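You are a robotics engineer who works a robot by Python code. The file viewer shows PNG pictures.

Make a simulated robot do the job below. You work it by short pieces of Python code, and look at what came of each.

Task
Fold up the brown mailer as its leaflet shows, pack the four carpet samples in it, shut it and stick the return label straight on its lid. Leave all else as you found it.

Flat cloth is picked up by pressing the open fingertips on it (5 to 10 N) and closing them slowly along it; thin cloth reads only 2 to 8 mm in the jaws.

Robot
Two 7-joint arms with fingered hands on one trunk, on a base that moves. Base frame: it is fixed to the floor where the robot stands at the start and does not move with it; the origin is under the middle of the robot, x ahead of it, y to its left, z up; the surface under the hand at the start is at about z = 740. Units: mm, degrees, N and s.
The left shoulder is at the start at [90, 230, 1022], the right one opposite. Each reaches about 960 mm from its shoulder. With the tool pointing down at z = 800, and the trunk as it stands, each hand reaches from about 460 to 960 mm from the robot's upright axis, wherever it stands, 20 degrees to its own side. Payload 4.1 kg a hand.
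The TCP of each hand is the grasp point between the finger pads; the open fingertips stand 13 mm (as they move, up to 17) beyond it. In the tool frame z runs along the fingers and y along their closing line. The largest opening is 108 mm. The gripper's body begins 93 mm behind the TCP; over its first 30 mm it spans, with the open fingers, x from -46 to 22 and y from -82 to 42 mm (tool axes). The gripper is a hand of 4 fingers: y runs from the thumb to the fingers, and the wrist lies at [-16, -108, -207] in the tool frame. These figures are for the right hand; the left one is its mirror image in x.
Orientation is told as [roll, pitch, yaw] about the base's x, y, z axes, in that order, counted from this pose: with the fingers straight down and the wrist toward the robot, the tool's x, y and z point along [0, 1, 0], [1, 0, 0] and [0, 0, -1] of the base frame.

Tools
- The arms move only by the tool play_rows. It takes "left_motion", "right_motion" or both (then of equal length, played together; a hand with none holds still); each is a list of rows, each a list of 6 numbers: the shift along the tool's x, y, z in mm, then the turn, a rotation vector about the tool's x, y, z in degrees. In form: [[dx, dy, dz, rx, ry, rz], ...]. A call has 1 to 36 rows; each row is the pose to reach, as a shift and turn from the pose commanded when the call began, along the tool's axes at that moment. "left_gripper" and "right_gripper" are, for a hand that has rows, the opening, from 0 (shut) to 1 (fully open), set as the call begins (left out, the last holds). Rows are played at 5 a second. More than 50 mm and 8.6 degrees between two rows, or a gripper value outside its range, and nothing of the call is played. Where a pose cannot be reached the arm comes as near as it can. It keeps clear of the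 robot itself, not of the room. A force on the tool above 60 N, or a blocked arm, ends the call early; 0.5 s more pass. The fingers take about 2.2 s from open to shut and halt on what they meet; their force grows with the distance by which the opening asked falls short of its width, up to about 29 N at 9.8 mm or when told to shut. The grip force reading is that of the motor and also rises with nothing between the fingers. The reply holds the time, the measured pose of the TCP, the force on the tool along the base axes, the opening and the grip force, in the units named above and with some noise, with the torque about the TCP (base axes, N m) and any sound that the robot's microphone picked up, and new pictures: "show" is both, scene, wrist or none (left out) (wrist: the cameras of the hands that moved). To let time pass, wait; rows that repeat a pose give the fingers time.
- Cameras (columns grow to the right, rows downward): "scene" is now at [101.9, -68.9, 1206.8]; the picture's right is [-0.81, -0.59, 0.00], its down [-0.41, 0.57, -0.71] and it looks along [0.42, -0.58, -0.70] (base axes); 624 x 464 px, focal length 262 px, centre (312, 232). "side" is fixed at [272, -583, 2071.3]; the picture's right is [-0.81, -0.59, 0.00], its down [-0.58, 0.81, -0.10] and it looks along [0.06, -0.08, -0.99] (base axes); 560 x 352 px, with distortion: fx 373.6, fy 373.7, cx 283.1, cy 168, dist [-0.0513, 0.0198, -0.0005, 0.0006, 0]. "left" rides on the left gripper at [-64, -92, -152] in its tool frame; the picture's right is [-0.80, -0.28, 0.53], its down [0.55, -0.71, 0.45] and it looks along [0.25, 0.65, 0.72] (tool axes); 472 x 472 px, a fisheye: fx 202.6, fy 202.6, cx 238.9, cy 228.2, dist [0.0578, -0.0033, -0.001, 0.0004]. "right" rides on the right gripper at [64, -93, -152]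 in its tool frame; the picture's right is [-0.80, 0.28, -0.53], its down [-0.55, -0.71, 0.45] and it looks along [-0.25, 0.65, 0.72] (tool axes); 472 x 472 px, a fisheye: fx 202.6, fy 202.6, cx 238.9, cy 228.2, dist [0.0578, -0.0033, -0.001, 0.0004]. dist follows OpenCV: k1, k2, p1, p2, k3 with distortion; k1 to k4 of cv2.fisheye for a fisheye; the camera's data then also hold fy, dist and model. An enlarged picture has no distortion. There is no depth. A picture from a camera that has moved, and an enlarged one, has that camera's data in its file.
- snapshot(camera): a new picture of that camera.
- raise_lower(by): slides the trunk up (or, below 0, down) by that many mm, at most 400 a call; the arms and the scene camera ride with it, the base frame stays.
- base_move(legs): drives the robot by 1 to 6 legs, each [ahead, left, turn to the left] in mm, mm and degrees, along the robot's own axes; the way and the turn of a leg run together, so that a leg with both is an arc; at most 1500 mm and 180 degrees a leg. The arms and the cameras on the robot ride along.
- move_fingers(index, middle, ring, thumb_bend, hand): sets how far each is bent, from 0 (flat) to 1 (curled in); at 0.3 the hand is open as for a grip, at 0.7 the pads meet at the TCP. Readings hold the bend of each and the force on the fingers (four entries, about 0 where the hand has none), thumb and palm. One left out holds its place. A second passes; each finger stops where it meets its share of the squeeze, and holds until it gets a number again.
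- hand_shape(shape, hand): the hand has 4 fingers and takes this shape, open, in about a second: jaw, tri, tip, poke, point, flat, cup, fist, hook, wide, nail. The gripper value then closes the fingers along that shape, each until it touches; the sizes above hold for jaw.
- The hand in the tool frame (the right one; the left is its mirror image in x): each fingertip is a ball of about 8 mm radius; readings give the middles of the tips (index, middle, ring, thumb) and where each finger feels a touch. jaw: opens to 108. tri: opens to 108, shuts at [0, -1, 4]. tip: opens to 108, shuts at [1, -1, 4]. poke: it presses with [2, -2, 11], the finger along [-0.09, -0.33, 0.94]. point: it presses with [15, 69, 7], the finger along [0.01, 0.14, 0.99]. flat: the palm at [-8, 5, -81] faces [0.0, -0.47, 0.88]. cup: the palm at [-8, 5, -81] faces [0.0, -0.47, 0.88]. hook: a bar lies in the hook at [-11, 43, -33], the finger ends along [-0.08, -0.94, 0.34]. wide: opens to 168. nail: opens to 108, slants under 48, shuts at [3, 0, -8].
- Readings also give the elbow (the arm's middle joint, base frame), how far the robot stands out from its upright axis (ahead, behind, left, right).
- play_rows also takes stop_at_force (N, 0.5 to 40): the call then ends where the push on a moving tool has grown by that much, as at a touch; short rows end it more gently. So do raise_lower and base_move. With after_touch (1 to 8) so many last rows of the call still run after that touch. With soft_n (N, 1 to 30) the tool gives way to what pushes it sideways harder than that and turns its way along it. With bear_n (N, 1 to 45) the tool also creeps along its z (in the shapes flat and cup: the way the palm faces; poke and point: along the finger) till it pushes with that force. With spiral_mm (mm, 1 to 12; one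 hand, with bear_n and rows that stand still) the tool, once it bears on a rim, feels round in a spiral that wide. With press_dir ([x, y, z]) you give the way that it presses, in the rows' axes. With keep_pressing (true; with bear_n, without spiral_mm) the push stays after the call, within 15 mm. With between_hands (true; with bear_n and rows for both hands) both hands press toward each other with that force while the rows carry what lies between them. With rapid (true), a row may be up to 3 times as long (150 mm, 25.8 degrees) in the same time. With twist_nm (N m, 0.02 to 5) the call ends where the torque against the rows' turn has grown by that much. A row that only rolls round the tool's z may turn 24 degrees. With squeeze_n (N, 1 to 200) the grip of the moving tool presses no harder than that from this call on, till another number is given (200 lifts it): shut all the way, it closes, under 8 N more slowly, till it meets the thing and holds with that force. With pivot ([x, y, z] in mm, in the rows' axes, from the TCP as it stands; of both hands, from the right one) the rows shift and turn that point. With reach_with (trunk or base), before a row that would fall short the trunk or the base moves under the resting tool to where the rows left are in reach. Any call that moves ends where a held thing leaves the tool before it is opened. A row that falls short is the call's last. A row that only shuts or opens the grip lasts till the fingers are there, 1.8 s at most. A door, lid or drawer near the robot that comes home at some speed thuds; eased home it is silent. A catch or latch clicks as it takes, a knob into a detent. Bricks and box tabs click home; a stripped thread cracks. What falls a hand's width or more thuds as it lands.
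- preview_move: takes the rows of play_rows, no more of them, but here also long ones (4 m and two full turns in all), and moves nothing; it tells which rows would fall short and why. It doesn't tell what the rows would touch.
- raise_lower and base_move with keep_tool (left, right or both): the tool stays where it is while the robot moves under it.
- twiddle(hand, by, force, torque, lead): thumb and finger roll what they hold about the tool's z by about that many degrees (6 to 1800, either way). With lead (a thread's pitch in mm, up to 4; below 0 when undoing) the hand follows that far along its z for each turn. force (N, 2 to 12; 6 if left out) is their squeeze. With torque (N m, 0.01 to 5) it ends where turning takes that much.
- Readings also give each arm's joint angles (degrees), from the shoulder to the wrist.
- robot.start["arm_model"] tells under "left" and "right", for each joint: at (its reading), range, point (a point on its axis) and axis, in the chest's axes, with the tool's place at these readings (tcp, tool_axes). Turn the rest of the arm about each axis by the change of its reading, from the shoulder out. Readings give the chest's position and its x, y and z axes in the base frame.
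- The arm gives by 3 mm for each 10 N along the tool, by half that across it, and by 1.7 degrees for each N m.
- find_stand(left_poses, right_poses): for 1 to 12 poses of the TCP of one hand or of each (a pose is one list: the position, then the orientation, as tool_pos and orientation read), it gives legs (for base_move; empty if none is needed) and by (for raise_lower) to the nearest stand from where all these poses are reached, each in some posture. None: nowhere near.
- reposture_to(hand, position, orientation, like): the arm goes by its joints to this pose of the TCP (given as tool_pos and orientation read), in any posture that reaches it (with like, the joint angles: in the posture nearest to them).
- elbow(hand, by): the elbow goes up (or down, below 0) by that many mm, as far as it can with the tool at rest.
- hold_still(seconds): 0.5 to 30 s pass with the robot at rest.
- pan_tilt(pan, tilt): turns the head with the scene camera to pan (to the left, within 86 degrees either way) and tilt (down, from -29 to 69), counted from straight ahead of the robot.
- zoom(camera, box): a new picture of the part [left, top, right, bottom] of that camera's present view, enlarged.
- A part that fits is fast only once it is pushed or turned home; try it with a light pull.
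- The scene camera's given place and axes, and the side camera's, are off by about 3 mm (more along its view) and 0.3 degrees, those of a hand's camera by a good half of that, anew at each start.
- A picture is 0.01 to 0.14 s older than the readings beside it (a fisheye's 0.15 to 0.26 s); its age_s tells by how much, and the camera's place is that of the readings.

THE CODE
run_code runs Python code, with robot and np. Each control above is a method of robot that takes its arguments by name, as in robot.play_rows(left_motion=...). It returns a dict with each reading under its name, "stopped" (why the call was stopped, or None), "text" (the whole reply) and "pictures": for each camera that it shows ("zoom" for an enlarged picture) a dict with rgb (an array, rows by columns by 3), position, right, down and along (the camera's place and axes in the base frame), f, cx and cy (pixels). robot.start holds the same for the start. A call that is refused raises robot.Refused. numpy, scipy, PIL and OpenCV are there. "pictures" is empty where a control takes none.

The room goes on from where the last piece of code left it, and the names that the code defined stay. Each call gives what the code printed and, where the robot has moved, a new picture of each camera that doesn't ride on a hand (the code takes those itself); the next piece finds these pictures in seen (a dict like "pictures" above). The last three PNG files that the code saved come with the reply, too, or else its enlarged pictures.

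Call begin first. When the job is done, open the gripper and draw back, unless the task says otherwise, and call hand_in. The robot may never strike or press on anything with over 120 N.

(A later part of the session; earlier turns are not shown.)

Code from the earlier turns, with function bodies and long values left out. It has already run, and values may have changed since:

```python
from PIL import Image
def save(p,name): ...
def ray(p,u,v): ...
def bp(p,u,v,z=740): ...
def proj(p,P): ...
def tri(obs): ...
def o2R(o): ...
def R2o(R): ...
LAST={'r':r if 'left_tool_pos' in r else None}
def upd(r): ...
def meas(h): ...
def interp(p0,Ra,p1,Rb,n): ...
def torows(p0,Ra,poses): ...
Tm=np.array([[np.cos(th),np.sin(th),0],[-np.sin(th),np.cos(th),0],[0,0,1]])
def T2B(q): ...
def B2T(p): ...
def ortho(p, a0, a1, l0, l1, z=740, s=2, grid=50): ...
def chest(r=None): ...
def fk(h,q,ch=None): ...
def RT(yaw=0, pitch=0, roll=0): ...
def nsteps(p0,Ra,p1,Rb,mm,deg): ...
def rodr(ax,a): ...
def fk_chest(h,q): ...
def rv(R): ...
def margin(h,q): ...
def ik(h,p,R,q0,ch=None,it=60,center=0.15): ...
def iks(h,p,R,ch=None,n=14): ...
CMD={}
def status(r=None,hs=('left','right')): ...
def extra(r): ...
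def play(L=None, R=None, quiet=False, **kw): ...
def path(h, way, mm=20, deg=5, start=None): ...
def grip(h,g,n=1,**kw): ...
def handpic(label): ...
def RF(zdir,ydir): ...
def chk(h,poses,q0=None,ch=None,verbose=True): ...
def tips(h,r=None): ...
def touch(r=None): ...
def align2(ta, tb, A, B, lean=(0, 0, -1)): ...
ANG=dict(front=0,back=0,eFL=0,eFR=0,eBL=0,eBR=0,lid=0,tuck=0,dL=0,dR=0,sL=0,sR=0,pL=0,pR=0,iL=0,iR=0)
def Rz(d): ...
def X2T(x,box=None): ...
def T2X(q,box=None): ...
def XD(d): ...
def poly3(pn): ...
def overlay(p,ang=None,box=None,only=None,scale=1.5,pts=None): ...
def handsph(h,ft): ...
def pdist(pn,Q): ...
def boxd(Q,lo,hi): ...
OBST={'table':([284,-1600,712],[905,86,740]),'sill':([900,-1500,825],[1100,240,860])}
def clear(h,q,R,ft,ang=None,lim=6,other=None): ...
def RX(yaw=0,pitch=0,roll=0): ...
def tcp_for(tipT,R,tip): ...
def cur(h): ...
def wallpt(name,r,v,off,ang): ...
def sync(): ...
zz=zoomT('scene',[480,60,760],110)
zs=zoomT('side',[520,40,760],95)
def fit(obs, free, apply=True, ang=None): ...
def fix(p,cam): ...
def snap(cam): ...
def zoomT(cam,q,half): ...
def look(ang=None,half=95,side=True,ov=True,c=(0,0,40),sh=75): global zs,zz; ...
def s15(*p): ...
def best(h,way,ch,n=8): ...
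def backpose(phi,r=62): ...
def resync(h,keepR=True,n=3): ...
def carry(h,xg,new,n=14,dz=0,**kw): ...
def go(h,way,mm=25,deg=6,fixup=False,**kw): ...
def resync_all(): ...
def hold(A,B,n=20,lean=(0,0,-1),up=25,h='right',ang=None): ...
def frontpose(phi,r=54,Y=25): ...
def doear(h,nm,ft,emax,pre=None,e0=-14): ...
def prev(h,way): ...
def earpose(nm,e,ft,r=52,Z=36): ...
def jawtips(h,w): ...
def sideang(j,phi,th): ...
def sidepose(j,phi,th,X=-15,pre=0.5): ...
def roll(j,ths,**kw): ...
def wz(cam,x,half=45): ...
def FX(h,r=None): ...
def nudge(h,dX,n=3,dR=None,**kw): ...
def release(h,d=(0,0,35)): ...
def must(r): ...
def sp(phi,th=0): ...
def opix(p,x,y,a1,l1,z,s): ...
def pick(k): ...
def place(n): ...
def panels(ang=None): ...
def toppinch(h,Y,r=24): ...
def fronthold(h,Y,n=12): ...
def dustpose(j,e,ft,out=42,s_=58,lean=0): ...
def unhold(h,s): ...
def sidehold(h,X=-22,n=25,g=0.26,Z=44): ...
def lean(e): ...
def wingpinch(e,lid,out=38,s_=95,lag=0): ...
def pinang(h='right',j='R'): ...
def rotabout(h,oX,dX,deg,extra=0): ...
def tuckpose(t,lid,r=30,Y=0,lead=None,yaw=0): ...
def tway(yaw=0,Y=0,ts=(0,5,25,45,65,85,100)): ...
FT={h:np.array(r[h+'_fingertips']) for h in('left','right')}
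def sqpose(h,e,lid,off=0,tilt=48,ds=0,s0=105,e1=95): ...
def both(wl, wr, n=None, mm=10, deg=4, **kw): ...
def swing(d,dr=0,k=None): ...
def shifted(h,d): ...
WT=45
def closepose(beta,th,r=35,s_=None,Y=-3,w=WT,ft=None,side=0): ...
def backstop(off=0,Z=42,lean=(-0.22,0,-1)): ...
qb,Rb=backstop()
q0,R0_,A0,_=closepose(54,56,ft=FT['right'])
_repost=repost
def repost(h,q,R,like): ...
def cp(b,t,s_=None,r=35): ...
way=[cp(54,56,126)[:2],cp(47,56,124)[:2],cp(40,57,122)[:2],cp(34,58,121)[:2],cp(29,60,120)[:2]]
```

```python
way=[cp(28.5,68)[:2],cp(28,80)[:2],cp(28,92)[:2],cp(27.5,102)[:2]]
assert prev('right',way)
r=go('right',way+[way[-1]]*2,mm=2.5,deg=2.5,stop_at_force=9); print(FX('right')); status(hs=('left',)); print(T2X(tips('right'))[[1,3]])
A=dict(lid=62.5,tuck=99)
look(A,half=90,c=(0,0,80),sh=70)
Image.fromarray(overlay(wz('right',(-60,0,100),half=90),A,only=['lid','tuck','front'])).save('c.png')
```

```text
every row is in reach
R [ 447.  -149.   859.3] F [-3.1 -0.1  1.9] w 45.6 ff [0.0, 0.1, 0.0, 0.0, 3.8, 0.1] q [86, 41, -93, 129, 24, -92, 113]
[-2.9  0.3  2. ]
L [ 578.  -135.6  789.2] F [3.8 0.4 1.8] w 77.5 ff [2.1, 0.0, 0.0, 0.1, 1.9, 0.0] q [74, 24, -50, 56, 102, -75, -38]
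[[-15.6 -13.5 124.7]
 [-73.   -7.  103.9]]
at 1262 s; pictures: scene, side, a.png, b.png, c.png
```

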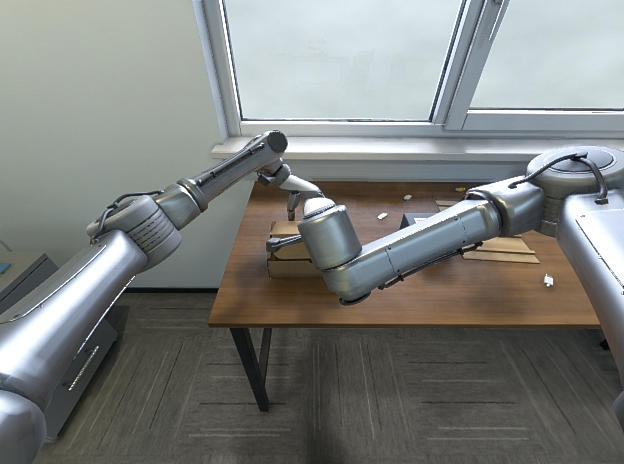

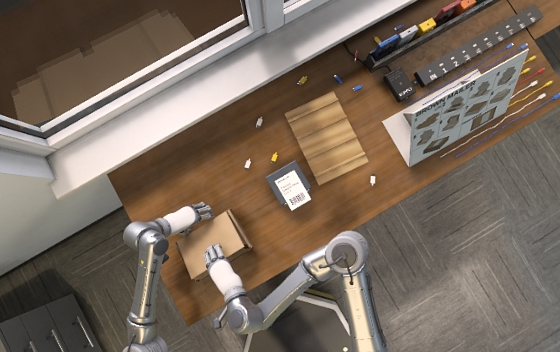

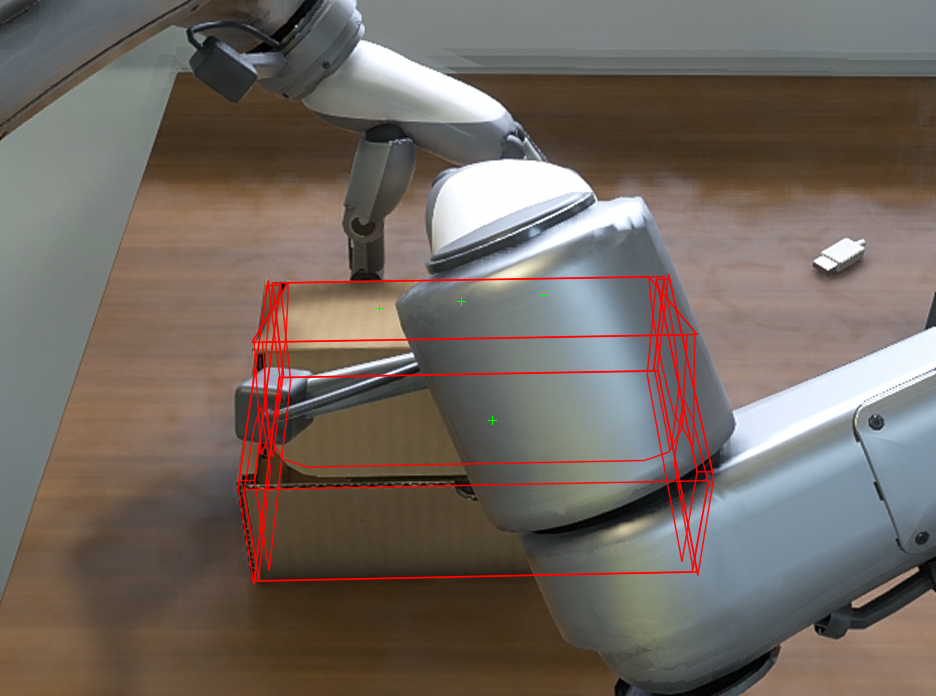

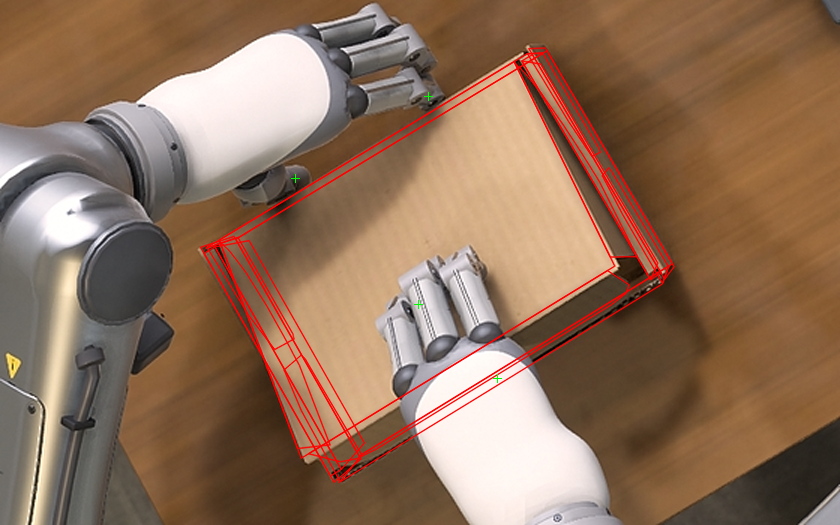

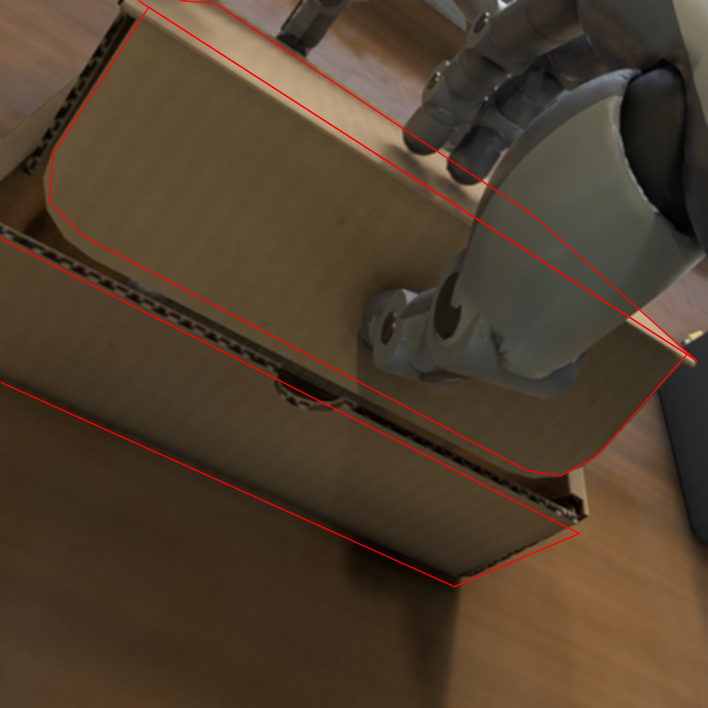

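```python
zw=wz('right',(-60,0,100),half=90)
for nm,obs in dict(tipL=[(zz,*s15(317,476)),(zw,*s15(97,259))],notchL=[(zz,*s15(456,486)),(zw,*s15(275,373))],lidL=[(zz,*s15(252,347)),(zs,*s15(305,461)),(zw,*s15(125,12))]).items():
    x,e=tri(obs); print(nm,T2X(B2T(x)),e)
z1=wz('right',(-72,60,72),half=35); z2=wz('right',(-72,-75,72),half=35)
Image.fromarray(np.hstack([z1['rgb'],z2['rgb']])).save('a.png')
z3=zoomT('side',X2T((-70,-70,72)),30); Image.fromarray(overlay(z3,dict(lid=64.5,tuck=98),only=['tuck','front'])).save('b.png')
```

```text
tipL [-74.7  70.7  73.2] [1.3, 1.3]
notchL [-70.7   9.2  59.9] [0.0, 0.0]
lidL [-55.4  96.3 132.1] [1.0, 0.2, 1.1]
at 1262 s; pictures: a.png, b.png
```

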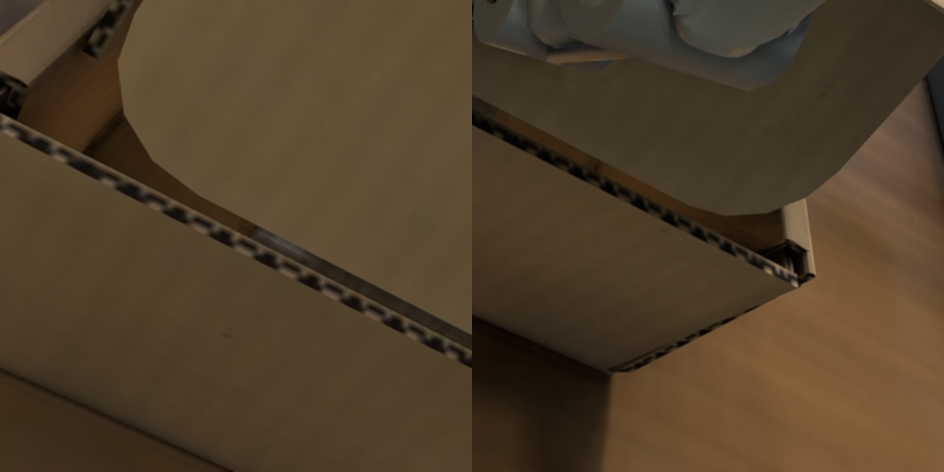

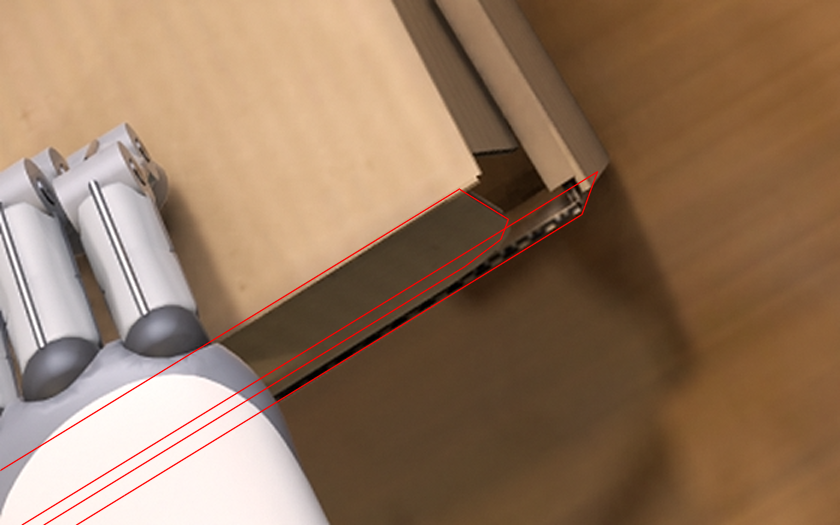

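```python
r=go('right',[shifted('right',(3.5,0,-0.5))]*4,mm=1.5,stop_at_force=6); print(FX('right')); status(hs=('left',)); print(T2X(tips('right'))[[1,3]])
z1=wz('right',(-72,60,72),half=35); z2=wz('right',(-72,-75,72),half=35)
Image.fromarray(np.hstack([z1['rgb'],z2['rgb']])).save('a.png')
z3=zoomT('side',X2T((-70,-70,72)),30); Image.fromarray(z3['rgb']).resize((840,528)).save('b.png')
```

```text
R [ 450.  -149.   859.4] F [-3.4  0.   0.3] w 44.4 ff [0.1, 0.0, 0.1, 0.0, 4.3, 0.0] q [86, 41, -93, 129, 24, -92, 112]
[-4.3 -0.7  1.6]
L [ 578.1 -135.8  788.8] F [ 4.7 -0.   0.1] w 73.2 ff [3.1, 0.1, 0.0, 0.1, 1.6, 0.0] q [74, 24, -50, 56, 102, -75, -38]
[[-12.6 -13.7 124.8]
 [-70.   -7.2 104. ]]
at 1264 s; pictures: scene, side, a.png, b.png
```

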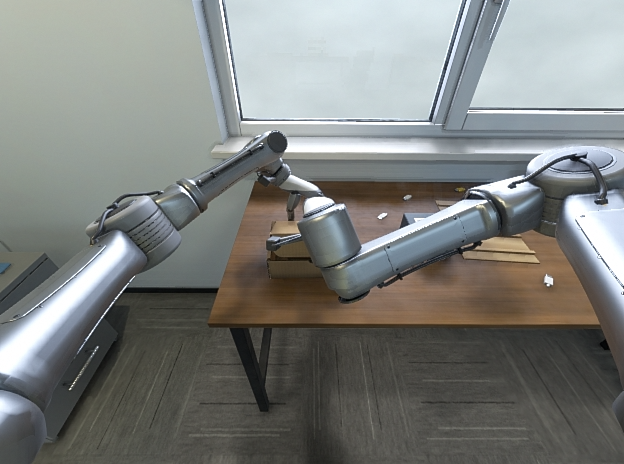

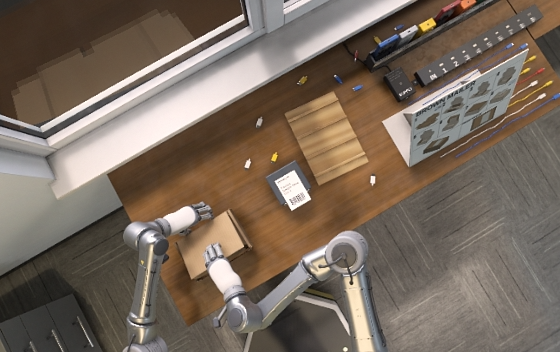

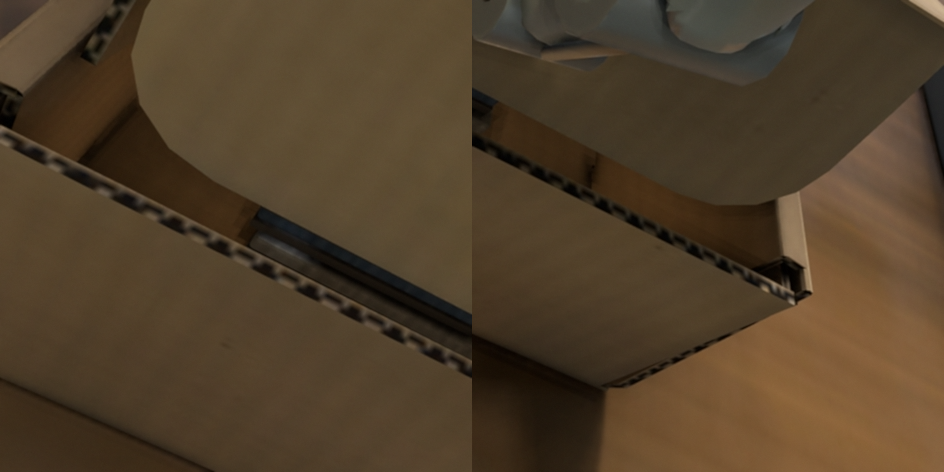

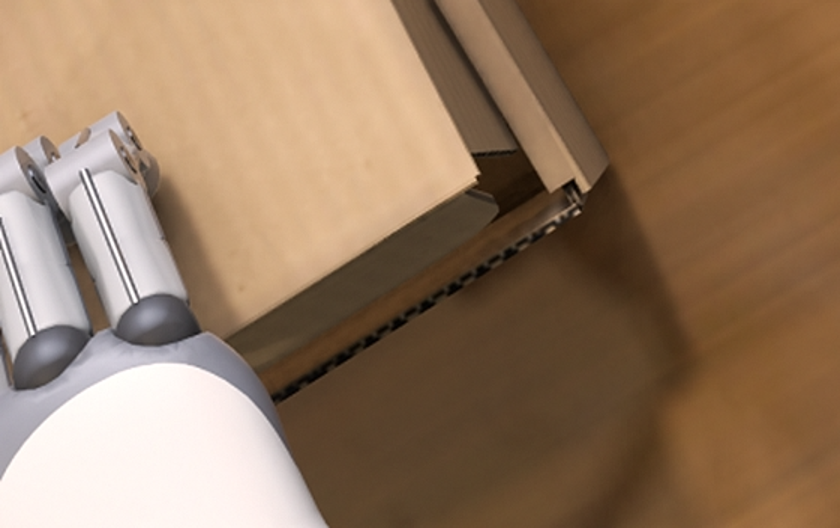

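```python
r=go('right',[shifted('right',(-2.5,0,-9))]+[shifted('right',(-6,0,-20))]*3,mm=2,stop_at_force=6); print(FX('right')); status(hs=('left',)); print(T2X(tips('right'))[[1,3]])
Image.fromarray(wz('right',(-70,0,80),half=90)['rgb']).resize((708,708)).save('a.png')
z3=zoomT('side',X2T((-20,0,72)),65); Image.fromarray(z3['rgb']).resize((840,528)).save('b.png')
```

```text
R [ 443.6 -146.9  838.2] F [-3.   0.3  3.6] w 45.2 ff [0.1, 3.7, 0.0, 0.0, 2.8, 0.0] q [84, 40, -95, 129, 20, -93, 114]
[-2.1  0.8  3.1]
L [ 577.6 -137.7  788.3] F [ 3.6  1.  -0.1] w 72.2 ff [2.2, 0.0, 0.0, 0.0, 1.6, 0.0] q [74, 24, -50, 56, 102, -75, -38]
[[-18.3 -11.5 105.2]
 [-76.1  -4.9  82.5]]
at 1267 s; pictures: scene, side, a.png, b.png
```

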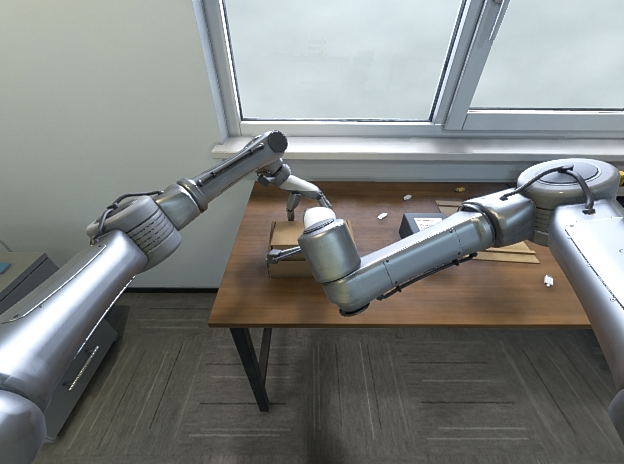

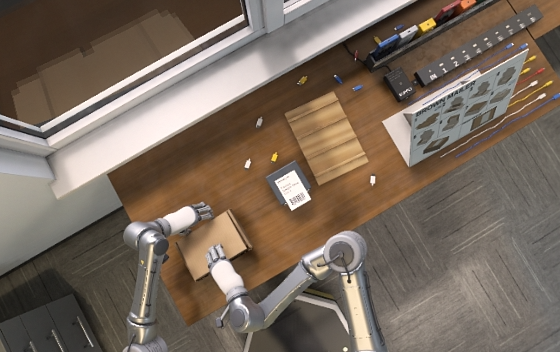

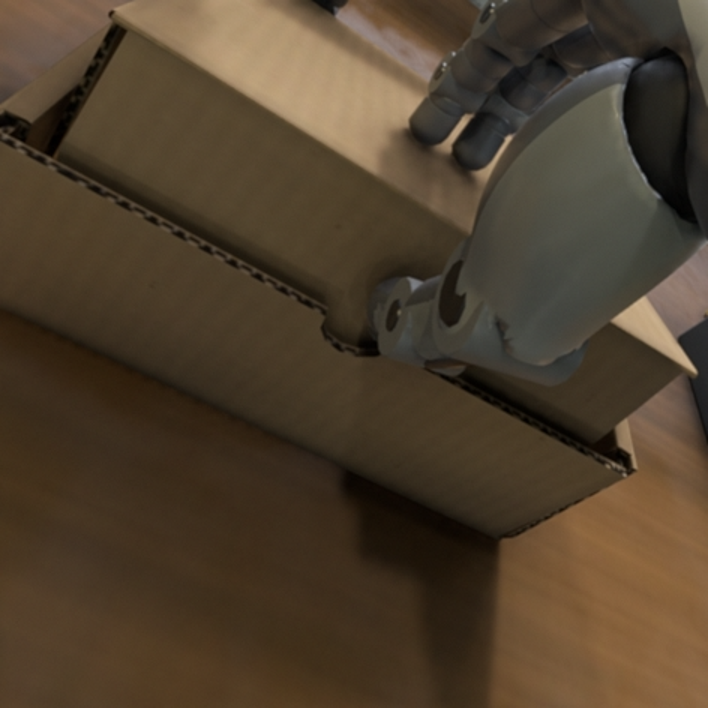

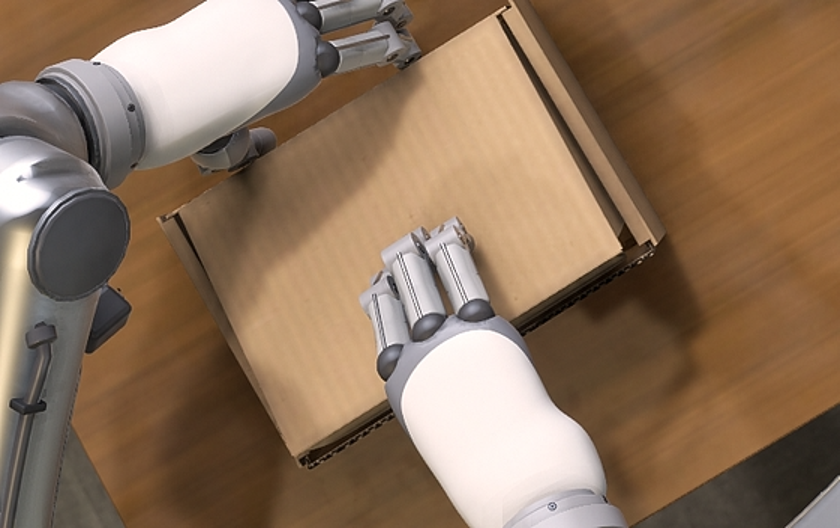

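```python
ftm=(FT['right'][0]+FT['right'][1])/2
p,R=CMD['right']; F0=B2T(p)+Tm@R@ftm
def about(F,deg): 
    R2=Tm.T@rodr(XD([0,1,0]),np.radians(deg))@Tm@R
    return tcp_for(F,R2,ftm),R2
way=[about(F0+XD([-1,0,-0.5]),10),about(F0+XD([-2,0,-1]),24),about(F0+XD([-2,0,-2]),38)]
print([T2X(w[0]+Tm@w[1]@FT['right'][3]) for w in way],T2X(F0))
xf=T2X(F0)
way2=[about(X2T([xf[0]-4,xf[1],92]),38),about(X2T([xf[0]-5,xf[1],80]),38)]
assert prev('right',way+way2)
r=go('right',way,mm=4,deg=4,stop_at_force=8); print(FX('right'))
if not r['stopped']:
    r=go('right',way2+[way2[-1]]*2,mm=2,stop_at_force=8); print(FX('right'),T2X(tips('right'))); status(hs=('left',))
Image.fromarray(wz('right',(-70,0,70),half=90)['rgb']).resize((708,708)).save('a.png')
z3=zoomT('side',X2T((-20,0,72)),65); Image.fromarray(z3['rgb']).resize((840,528)).save('b.png')
```

```text
[array([-77.6,  -6.3,  92. ]), array([-79.6,  -6.3, 106.3]), array([-77. ,  -6.3, 119.8])] [-16.9  -3.8 104. ]
every row is in reach
R [ 446.2 -147.2  855.6] F [ 0.1  0.3 -0.9] w 43.6 ff [0.0, 0.1, 0.0, 0.1, 0.1, 0.0] q [90, 41, -80, 112, 74, -82, 90]
[ 0.1  0.3 -0.9]
R [ 442.7 -148.8  835.2] F [0.4 1.  1.2] w 45.6 ff [1.5, 0.0, 0.0, 0.1, 0.0, 0.1] q [89, 41, -82, 113, 71, -80, 92]
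[0.  0.7 1.9] [[-20.9   4.   81.2]
 [-21.7 -13.7  81.7]
 [-21.  -29.2  85.1]
 [-79.5  -5.9  99.4]]
L [ 575.9 -135.3  788.4] F [-0.3  0.7  0.4] w 76.6 ff [0.1, 0.0, 0.0, 0.0, 0.1, 0.0] q [74, 25, -50, 57, 102, -75, -38]
at 1273 s; pictures: scene, side, a.png, b.png
```

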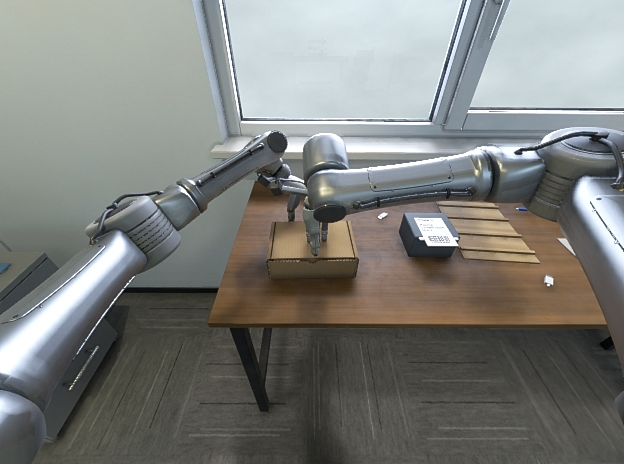

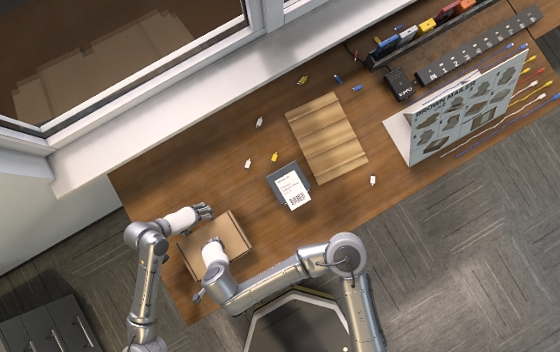

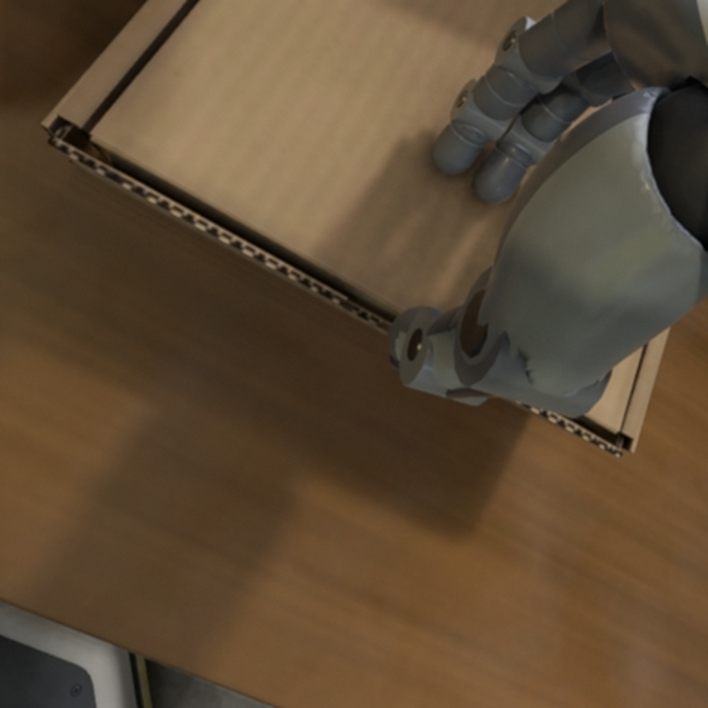

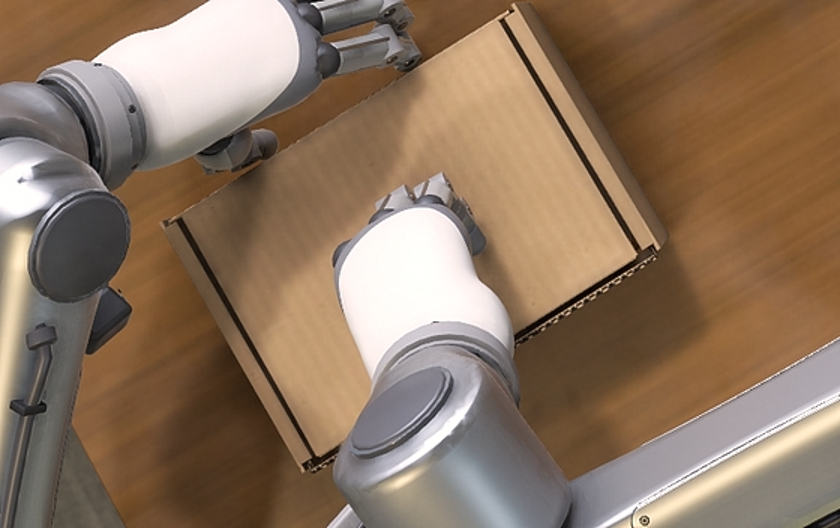

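```python
for z in (78,76,74,72,70):
    r=go('right',[about(X2T([xf[0]-5,xf[1],z]),38)]*3,mm=2,stop_at_force=8,quiet=True); f=FX('right'); print(z,f,T2X(tips('right'))[0],r['right_finger forces'])
    if r['stopped'] or f[2]>7: break
Image.fromarray(wz('right',(-70,0,70),half=90)['rgb']).resize((708,708)).save('c.png')
CMD['right']=meas('right')
r=go('right',[shifted('right',(0,0,8))],mm=1.5,quiet=True)
r=go('right',[shifted('right',(0,0,45))],mm=8,quiet=True)
upd(robot.hold_still(seconds=2))
ANG.update(lid=90,tuck=85,dL=88,dR=88)
look(None,half=80,c=(0,0,50),sh=65)
```

```text
78 [ 0.5 -0.4  2.4] [-21.7   5.   79.6] [1.7, 0.0, 0.0, 0.1, 0.1, 0.0]
76 [ 0.4 -0.1  2. ] [-22.9   5.5  76.4] [0.4, 0.0, 0.1, 0.0, 0.1, 0.0]
74 [0.6 0.4 2.6] [-23.7   5.1  74.7] [3.4, 0.1, 0.0, 0.0, 0.1, 0.1]
72 [ 0.3 -0.1  4.4] [-22.8   5.8  75.2] [5.3, 0.6, 0.0, 0.1, 0.0, 0.1]
70 [-0.7 -0.7  7.8] [-23.    6.2  75.1] [7.0, 1.3, 0.1, 0.0, 0.0, 0.0]
  !! off target right [-0.8 -0.9 -4.9]
  !! off target right [ 0.5 -3.1 -4.3]
at 1283 s; pictures: scene, side, c.png, a.png, b.png
```

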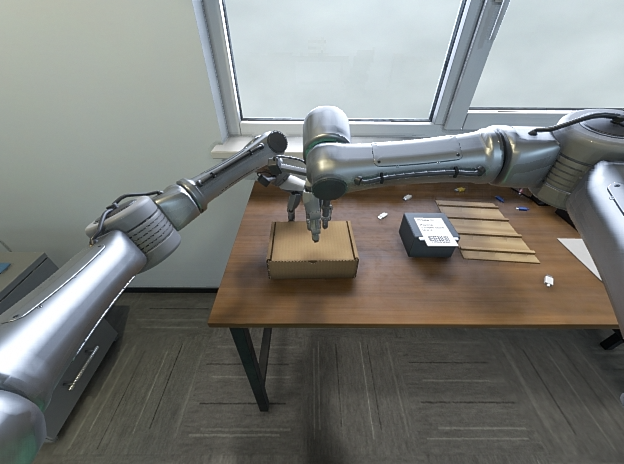

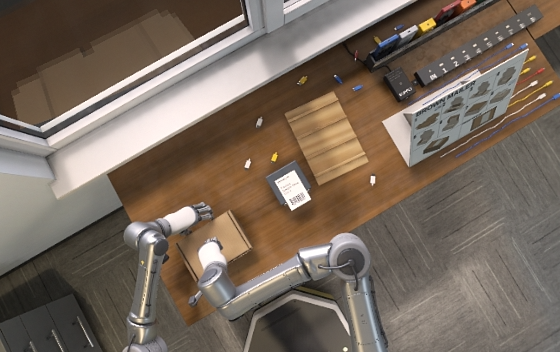

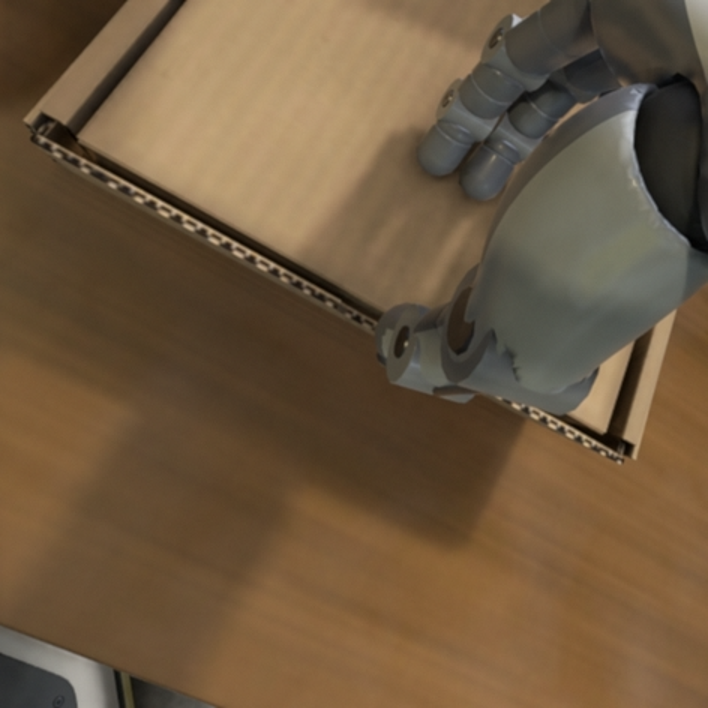

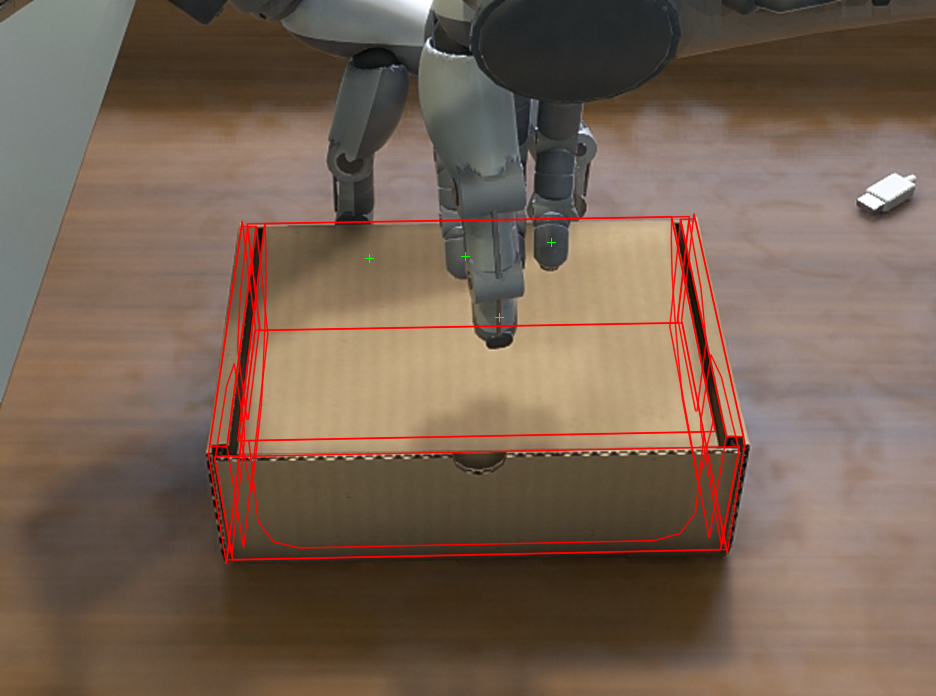

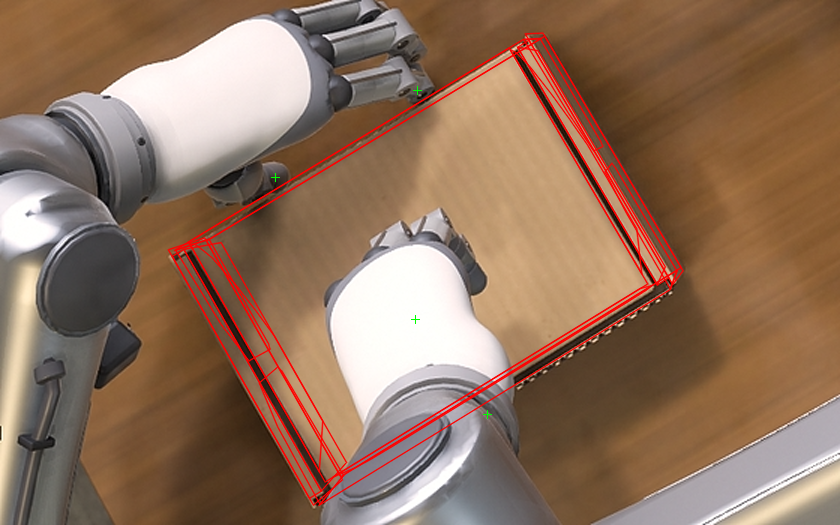

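```python
resync('right');resync('left')
must(go('left',[shifted('left',(10,0,0)),shifted('left',(22,20,70)),shifted('left',(0,170,110)),shifted('left',(-120,260,150))],quiet=True))
must(go('right',[(np.array([450,-200,960.]),None),(np.array([440,-330,1000.]),RX(20,-10))],quiet=True)); status()
upd(robot.hold_still(seconds=2))
look(None,half=75,c=(0,0,50),sh=60,ov=False)
zd=zoomT('side',np.array([520,-470,808.]),45); Image.fromarray(zd['rgb']).resize((840,528)).save('c.png')
```

```text
L [444.9 117.2 941.5] F [ 0.2 -0.1 -0.1] w 76.6 ff [0.1, 0.0, 0.0, 0.1, 0.0, 0.1] q [64, 64, -35, 93, 121, -88, -30]
R [ 441.3 -326.8 1001.8] F [0.9 0.9 0.3] w 45.0 ff [0.0, 0.0, 0.0, 0.0, 0.0, 0.0] q [85, 80, -68, 134, 66, -61, 63]
at 1295 s; pictures: scene, side, a.png, b.png, c.png
```

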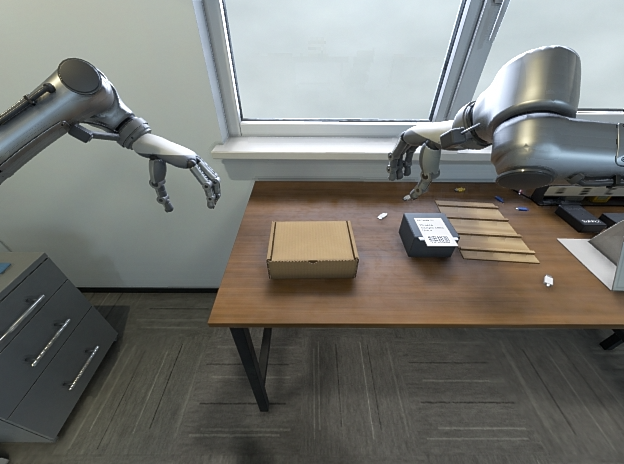

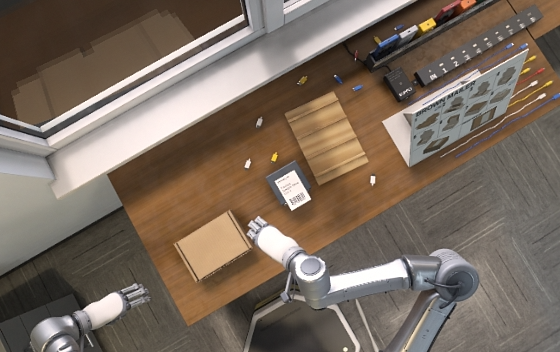

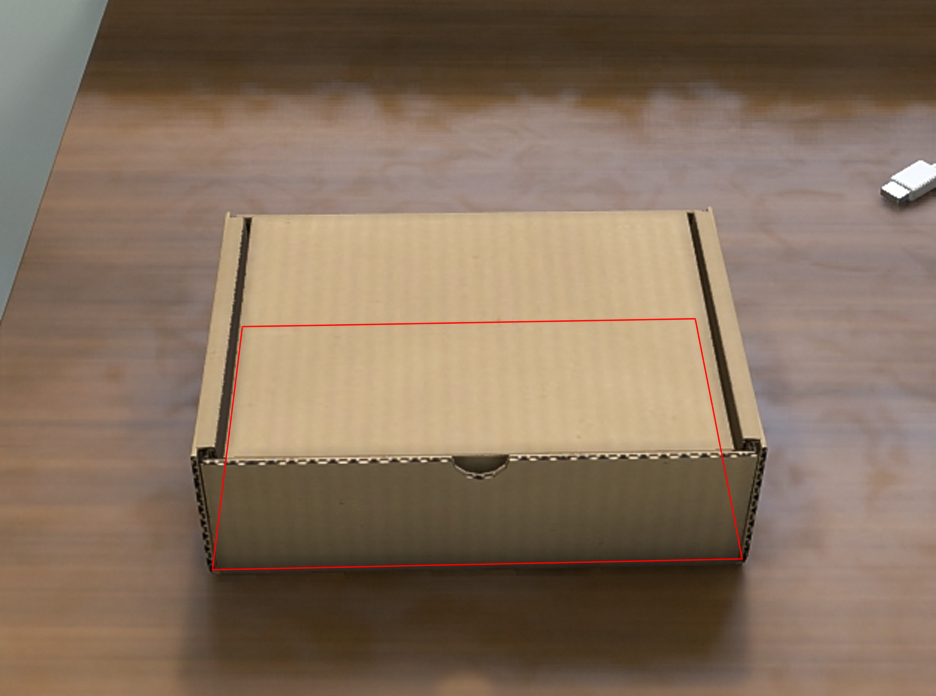

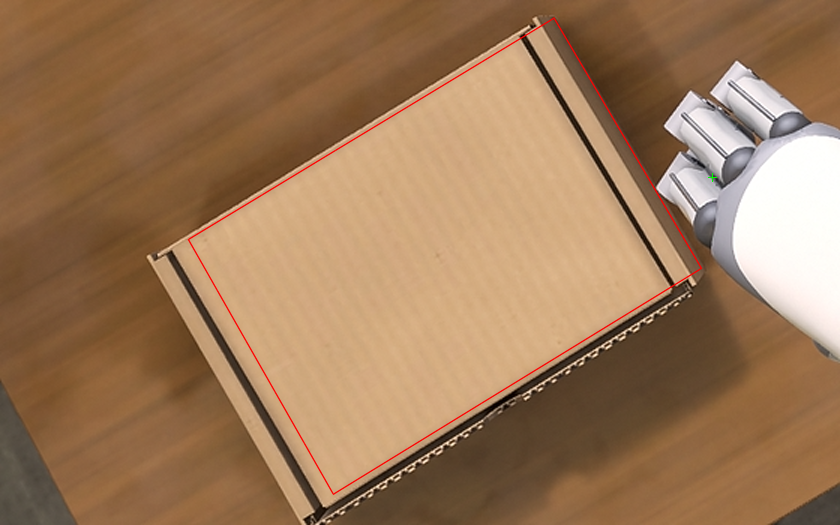

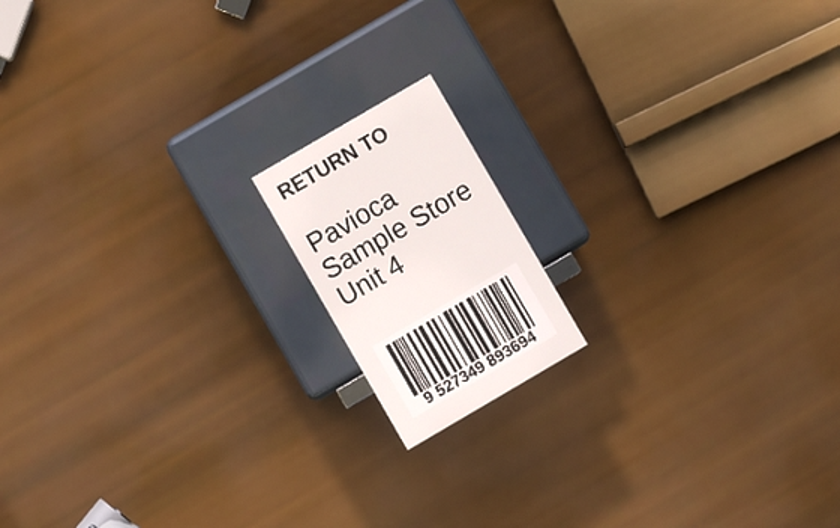

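```python
zc=zoomT('scene',np.array([520,-470,800.]),40); Image.fromarray(zc['rgb']).resize((936,696)).save('a.png')
print(zc['rgb'].shape,zd['rgb'].shape)
way=[(np.array([470,-400,960.]),RX(25,-30)),(np.array([470,-400,900.]),RX(-10,-50))]
print(clear('right',*way[-1],FT['right'],lim=60))
assert prev('right',way); must(go('right',way))
def wzT(cam,q,half): return wz(cam,T2X(q),half)
zw=wzT('right',np.array([520,-470,800.]),70); Image.fromarray(zw['rgb']).resize((708,708)).save('b.png')
```

```text
(464, 624, 3) (350, 560, 3)
disp/thumb2:56
every row is in reach
R [ 469.9 -397.5  901.1] F [ 0.7 -1.2 -0.1] w 45.0 ff [0.0, 0.0, 0.0, 0.0, 0.0, 0.0] q [39, 64, -60, 133, -25, -82, 93]
at 1298 s; pictures: scene, side, a.png, b.png
```

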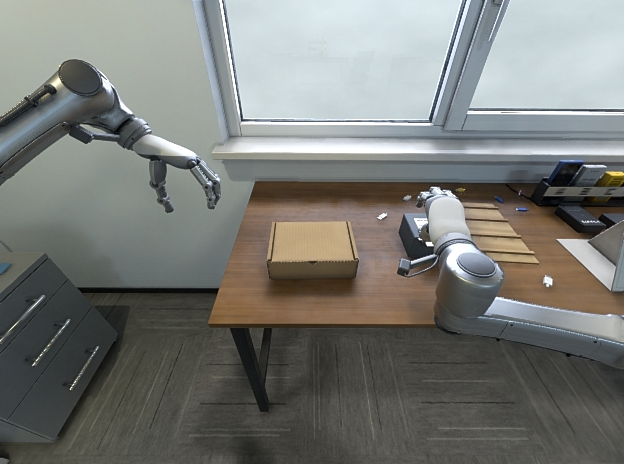

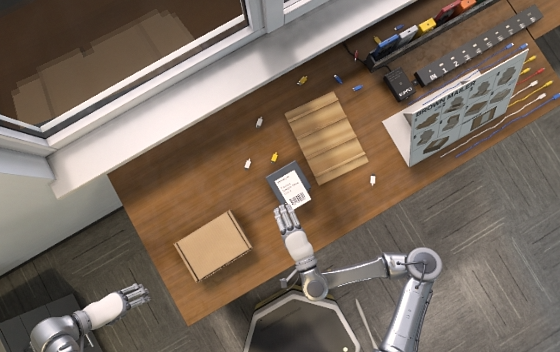

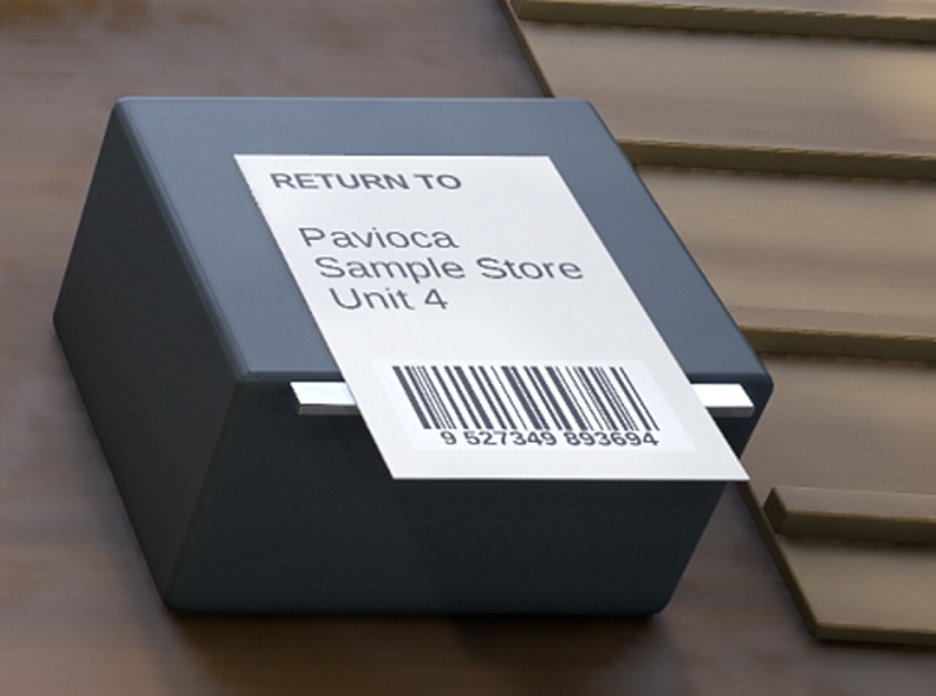

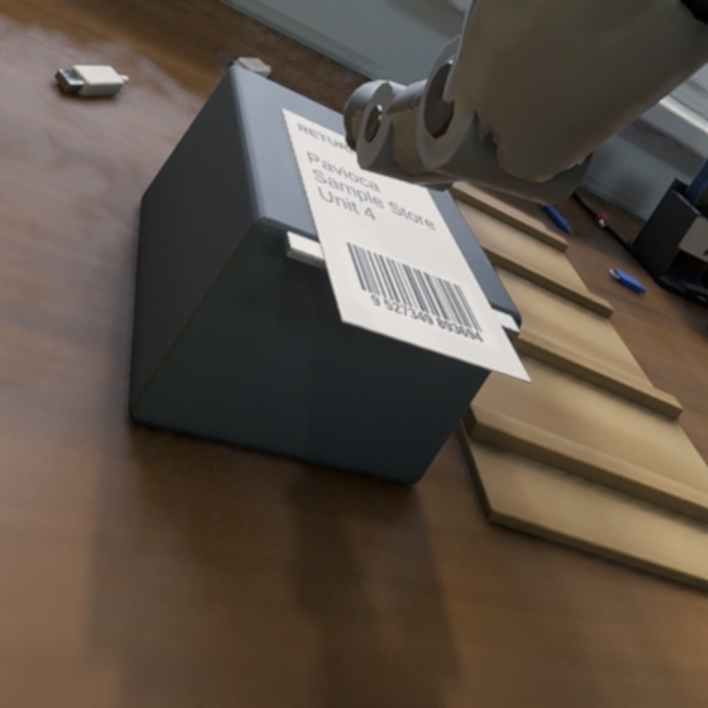

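```python
sd=lambda x,y:(np.array([x,y*525/528])+0.5)/1.5-0.5
LB={}
for nm,obs in dict(FL=[(zc,*s15(393,478)),(zd,*sd(408,450)),(zw,*s15(342,321))],FR=[(zc,*s15(749,480)),(zd,*sd(587,346)),(zw,*s15(530,381))],BL=[(zc,*s15(234,155)),(zd,*sd(252,178)),(zw,*s15(283,110))],BR=[(zc,*s15(548,156)),(zd,*sd(430,74))],
     barL=[(zc,*s15(299,404)),(zd,*sd(346,409)),(zw,*s15(288,247))],barR=[(zc,*s15(753,406)),(zd,*sd(581,273)),(zw,*s15(519,328))]).items():
    x,e=tri(obs); LB[nm]=B2T(x); print(nm,LB[nm],e)
for cam,p,pts in(('scene',zc,[s15(393,478),s15(749,480),s15(234,155),s15(548,156)]),('side',zd,[sd(408,450),sd(587,346),sd(252,178),sd(430,74)]),('wrist',zw,[s15(342,321),s15(530,381),s15(283,110)])):
    print(cam,[B2T(bp(p,*u,z=808.5))[:2] for u in pts])
```

```text
FL [ 466.3 -431.2  813.6] [1.4, 0.2, 1.3]
FR [ 467.7 -506.5  813.5] [2.0, 0.3, 2.1]
BL [ 579.7 -429.2  813.5] [1.4, 0.5, 1.1]
BR [ 581.8 -505.5  811. ] [0.7, 0.7]
barL [ 490.2 -418.3  813. ] [1.4, 0.5, 1.6]
barR [ 492.  -517.2  813.4] [2.3, 0.6, 2.6]
scene [array([ 469.7, -433.9]), array([ 470.3, -509.8]), array([ 584. , -432.1]), array([ 584.8, -508.1])]
side [array([ 466.2, -431.5]), array([ 467.5, -507.1]), array([ 580.5, -429.2]), array([ 582.3, -505.1])]
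wrist [array([ 475.9, -437.3]), array([ 478.5, -516.9]), array([ 594.9, -435.3])]
at 1298 s; pictures: none, as the robot has not moved
```

```python
must(go('right',(np.array([450,-400,960.]),RX(0,-40)),quiet=True))
OBST['disp']=([497,-532,740],[612,-404,811]); OBST['bar']=([490,-519,807],[499,-417,811])
def labR(phi,flip,yaw=1):
    f=np.radians(phi); Z=Rz(yaw)@np.array([np.cos(f),0,-np.sin(f)]); up=Rz(yaw)@np.array([np.sin(f),0,np.cos(f)])
    return RF(Z,-up if flip else up)
c0,C0=chest()
for flip,p0,p1 in((True,5,16),(False,24,20)):
    Rg=labR(p0,flip); Rp=labR(p1,flip,2.4)
    qg=np.array([475,-469,812.]); qp=X2T([-45,-19,98])
    print(flip,clear('right',qg,Rg,jawtips('right',24),lim=20),'|',clear('right',qp,Rp,jawtips('right',0),lim=20))
    way=[(qg-[50,0,0],Rg),(qg,Rg),(qg+[-10,0,60],Rp),(qp+[0,0,40],Rp),(qp,Rp),(qp+[-50,0,10],Rp)]
    for da,dl,dz in ((0,0,0),(-120,0,0),(-220,0,0),(-150,0,100),(-150,-50,-60)):
        print('  ',da,dl,dz,best('right',way,(c0+T2B(np.array([da,dl,dz])),C0),n=8)[:2])
```

```text
True disp/index2:12 disp/middle2:12 disp/ring2:17 disp/thumb2:19 bar/index2:11 bar/middle2:13 bar/ring2:15 bar/thumb2:15 | front/ring1:-2 front/ring2:-2 front/index1:5 front/index2:6 front/middle1:8 front/middle2:9 lid/ring2:2 lid/ring1:4 lid/index2:7 lid/index1:9 lid/middle2:9 lid/middle1:13 tuck/ring2:2 tuck/ring1:4 tuck/index2:7 tuck/index1:9 tuck/middle2:9 tuck/middle1:13
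   0 0 0 [(4, [41, 82, -73, 140, 9, -63, -87], [90, 38, -95, 137, 46, -89, -58], 1008)]
   -120 0 0 [(25, [37, 64, -32, 108, -139, 64, 46], [94, 38, -87, 98, -120, 71, 87], 934), (23, [54, 74, -76, 121, 21, -55, -94], [86, 39, -89, 117, 47, -80, -77], 1005)]
   -220 0 0 [(43, [67, 66, -86, 101, 29, -45, -97], [85, 35, -86, 97, 50, -71, -91], 1020), (35, [65, 64, -68, 86, -129, 45, 52], [95, 34, -90, 77, -113, 61, 71], 1019)]
   -150 0 100 [(38, [38, 60, -63, 106, 14, -52, -104], [73, 33, -88, 106, 35, -76, -82], 1002)]
   -150 -50 -60 [(31, [62, 67, -56, 105, -133, 63, 59], [103, 32, -90, 87, -110, 69, 81], 969), (25, [48, 61, -53, 119, 30, -73, -110], [94, 33, -87, 108, 57, -78, -81], 900)]
False table/wrist:19 disp/index2:12 disp/middle2:13 disp/ring2:16 bar/index2:10 bar/middle2:10 bar/ring2:12 bar/thumb2:17 | front/thumb2:10 front/thumb1:14 lid/thumb2:11 tuck/thumb2:11
   0 0 0 [(25, [-9, 25, -4, 115, -71, -11, 94], [10, 12, -49, 114, -79, -52, 77], 670), (23, [-9, 15, -3, 120, -34, -10, 48], [9, 10, -47, 114, -80, -50, 76], 659)]
   -120 0 0 [(34, [39, 69, -74, 99, -62, -61, 138], [26, 16, -46, 98, -72, -52, 88], 713), (33, [12, 47, -27, 97, -75, -31, 120], [24, 13, -43, 98, -74, -49, 86], 704)]
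   -220 0 0 []
   -150 0 100 [(38, [26, 54, -49, 101, 117, 50, -63], [24, 17, -43, 103, 112, 51, -98], 811), (21, [22, 49, -47, 78, -87, -44, 145], [28, 18, -53, 80, -83, -55, 111], 823)]
   -150 -50 -60 [(25, [15, 17, -8, 104, -36, -20, 51], [33, 7, -42, 94, -67, -52, 78], 641), (12, [17, 3, 2, 109, -8, -23, 10], [31, 4, -39, 94, -69, -48, 76], 630)]
at 1299 s; pictures: scene, side
```

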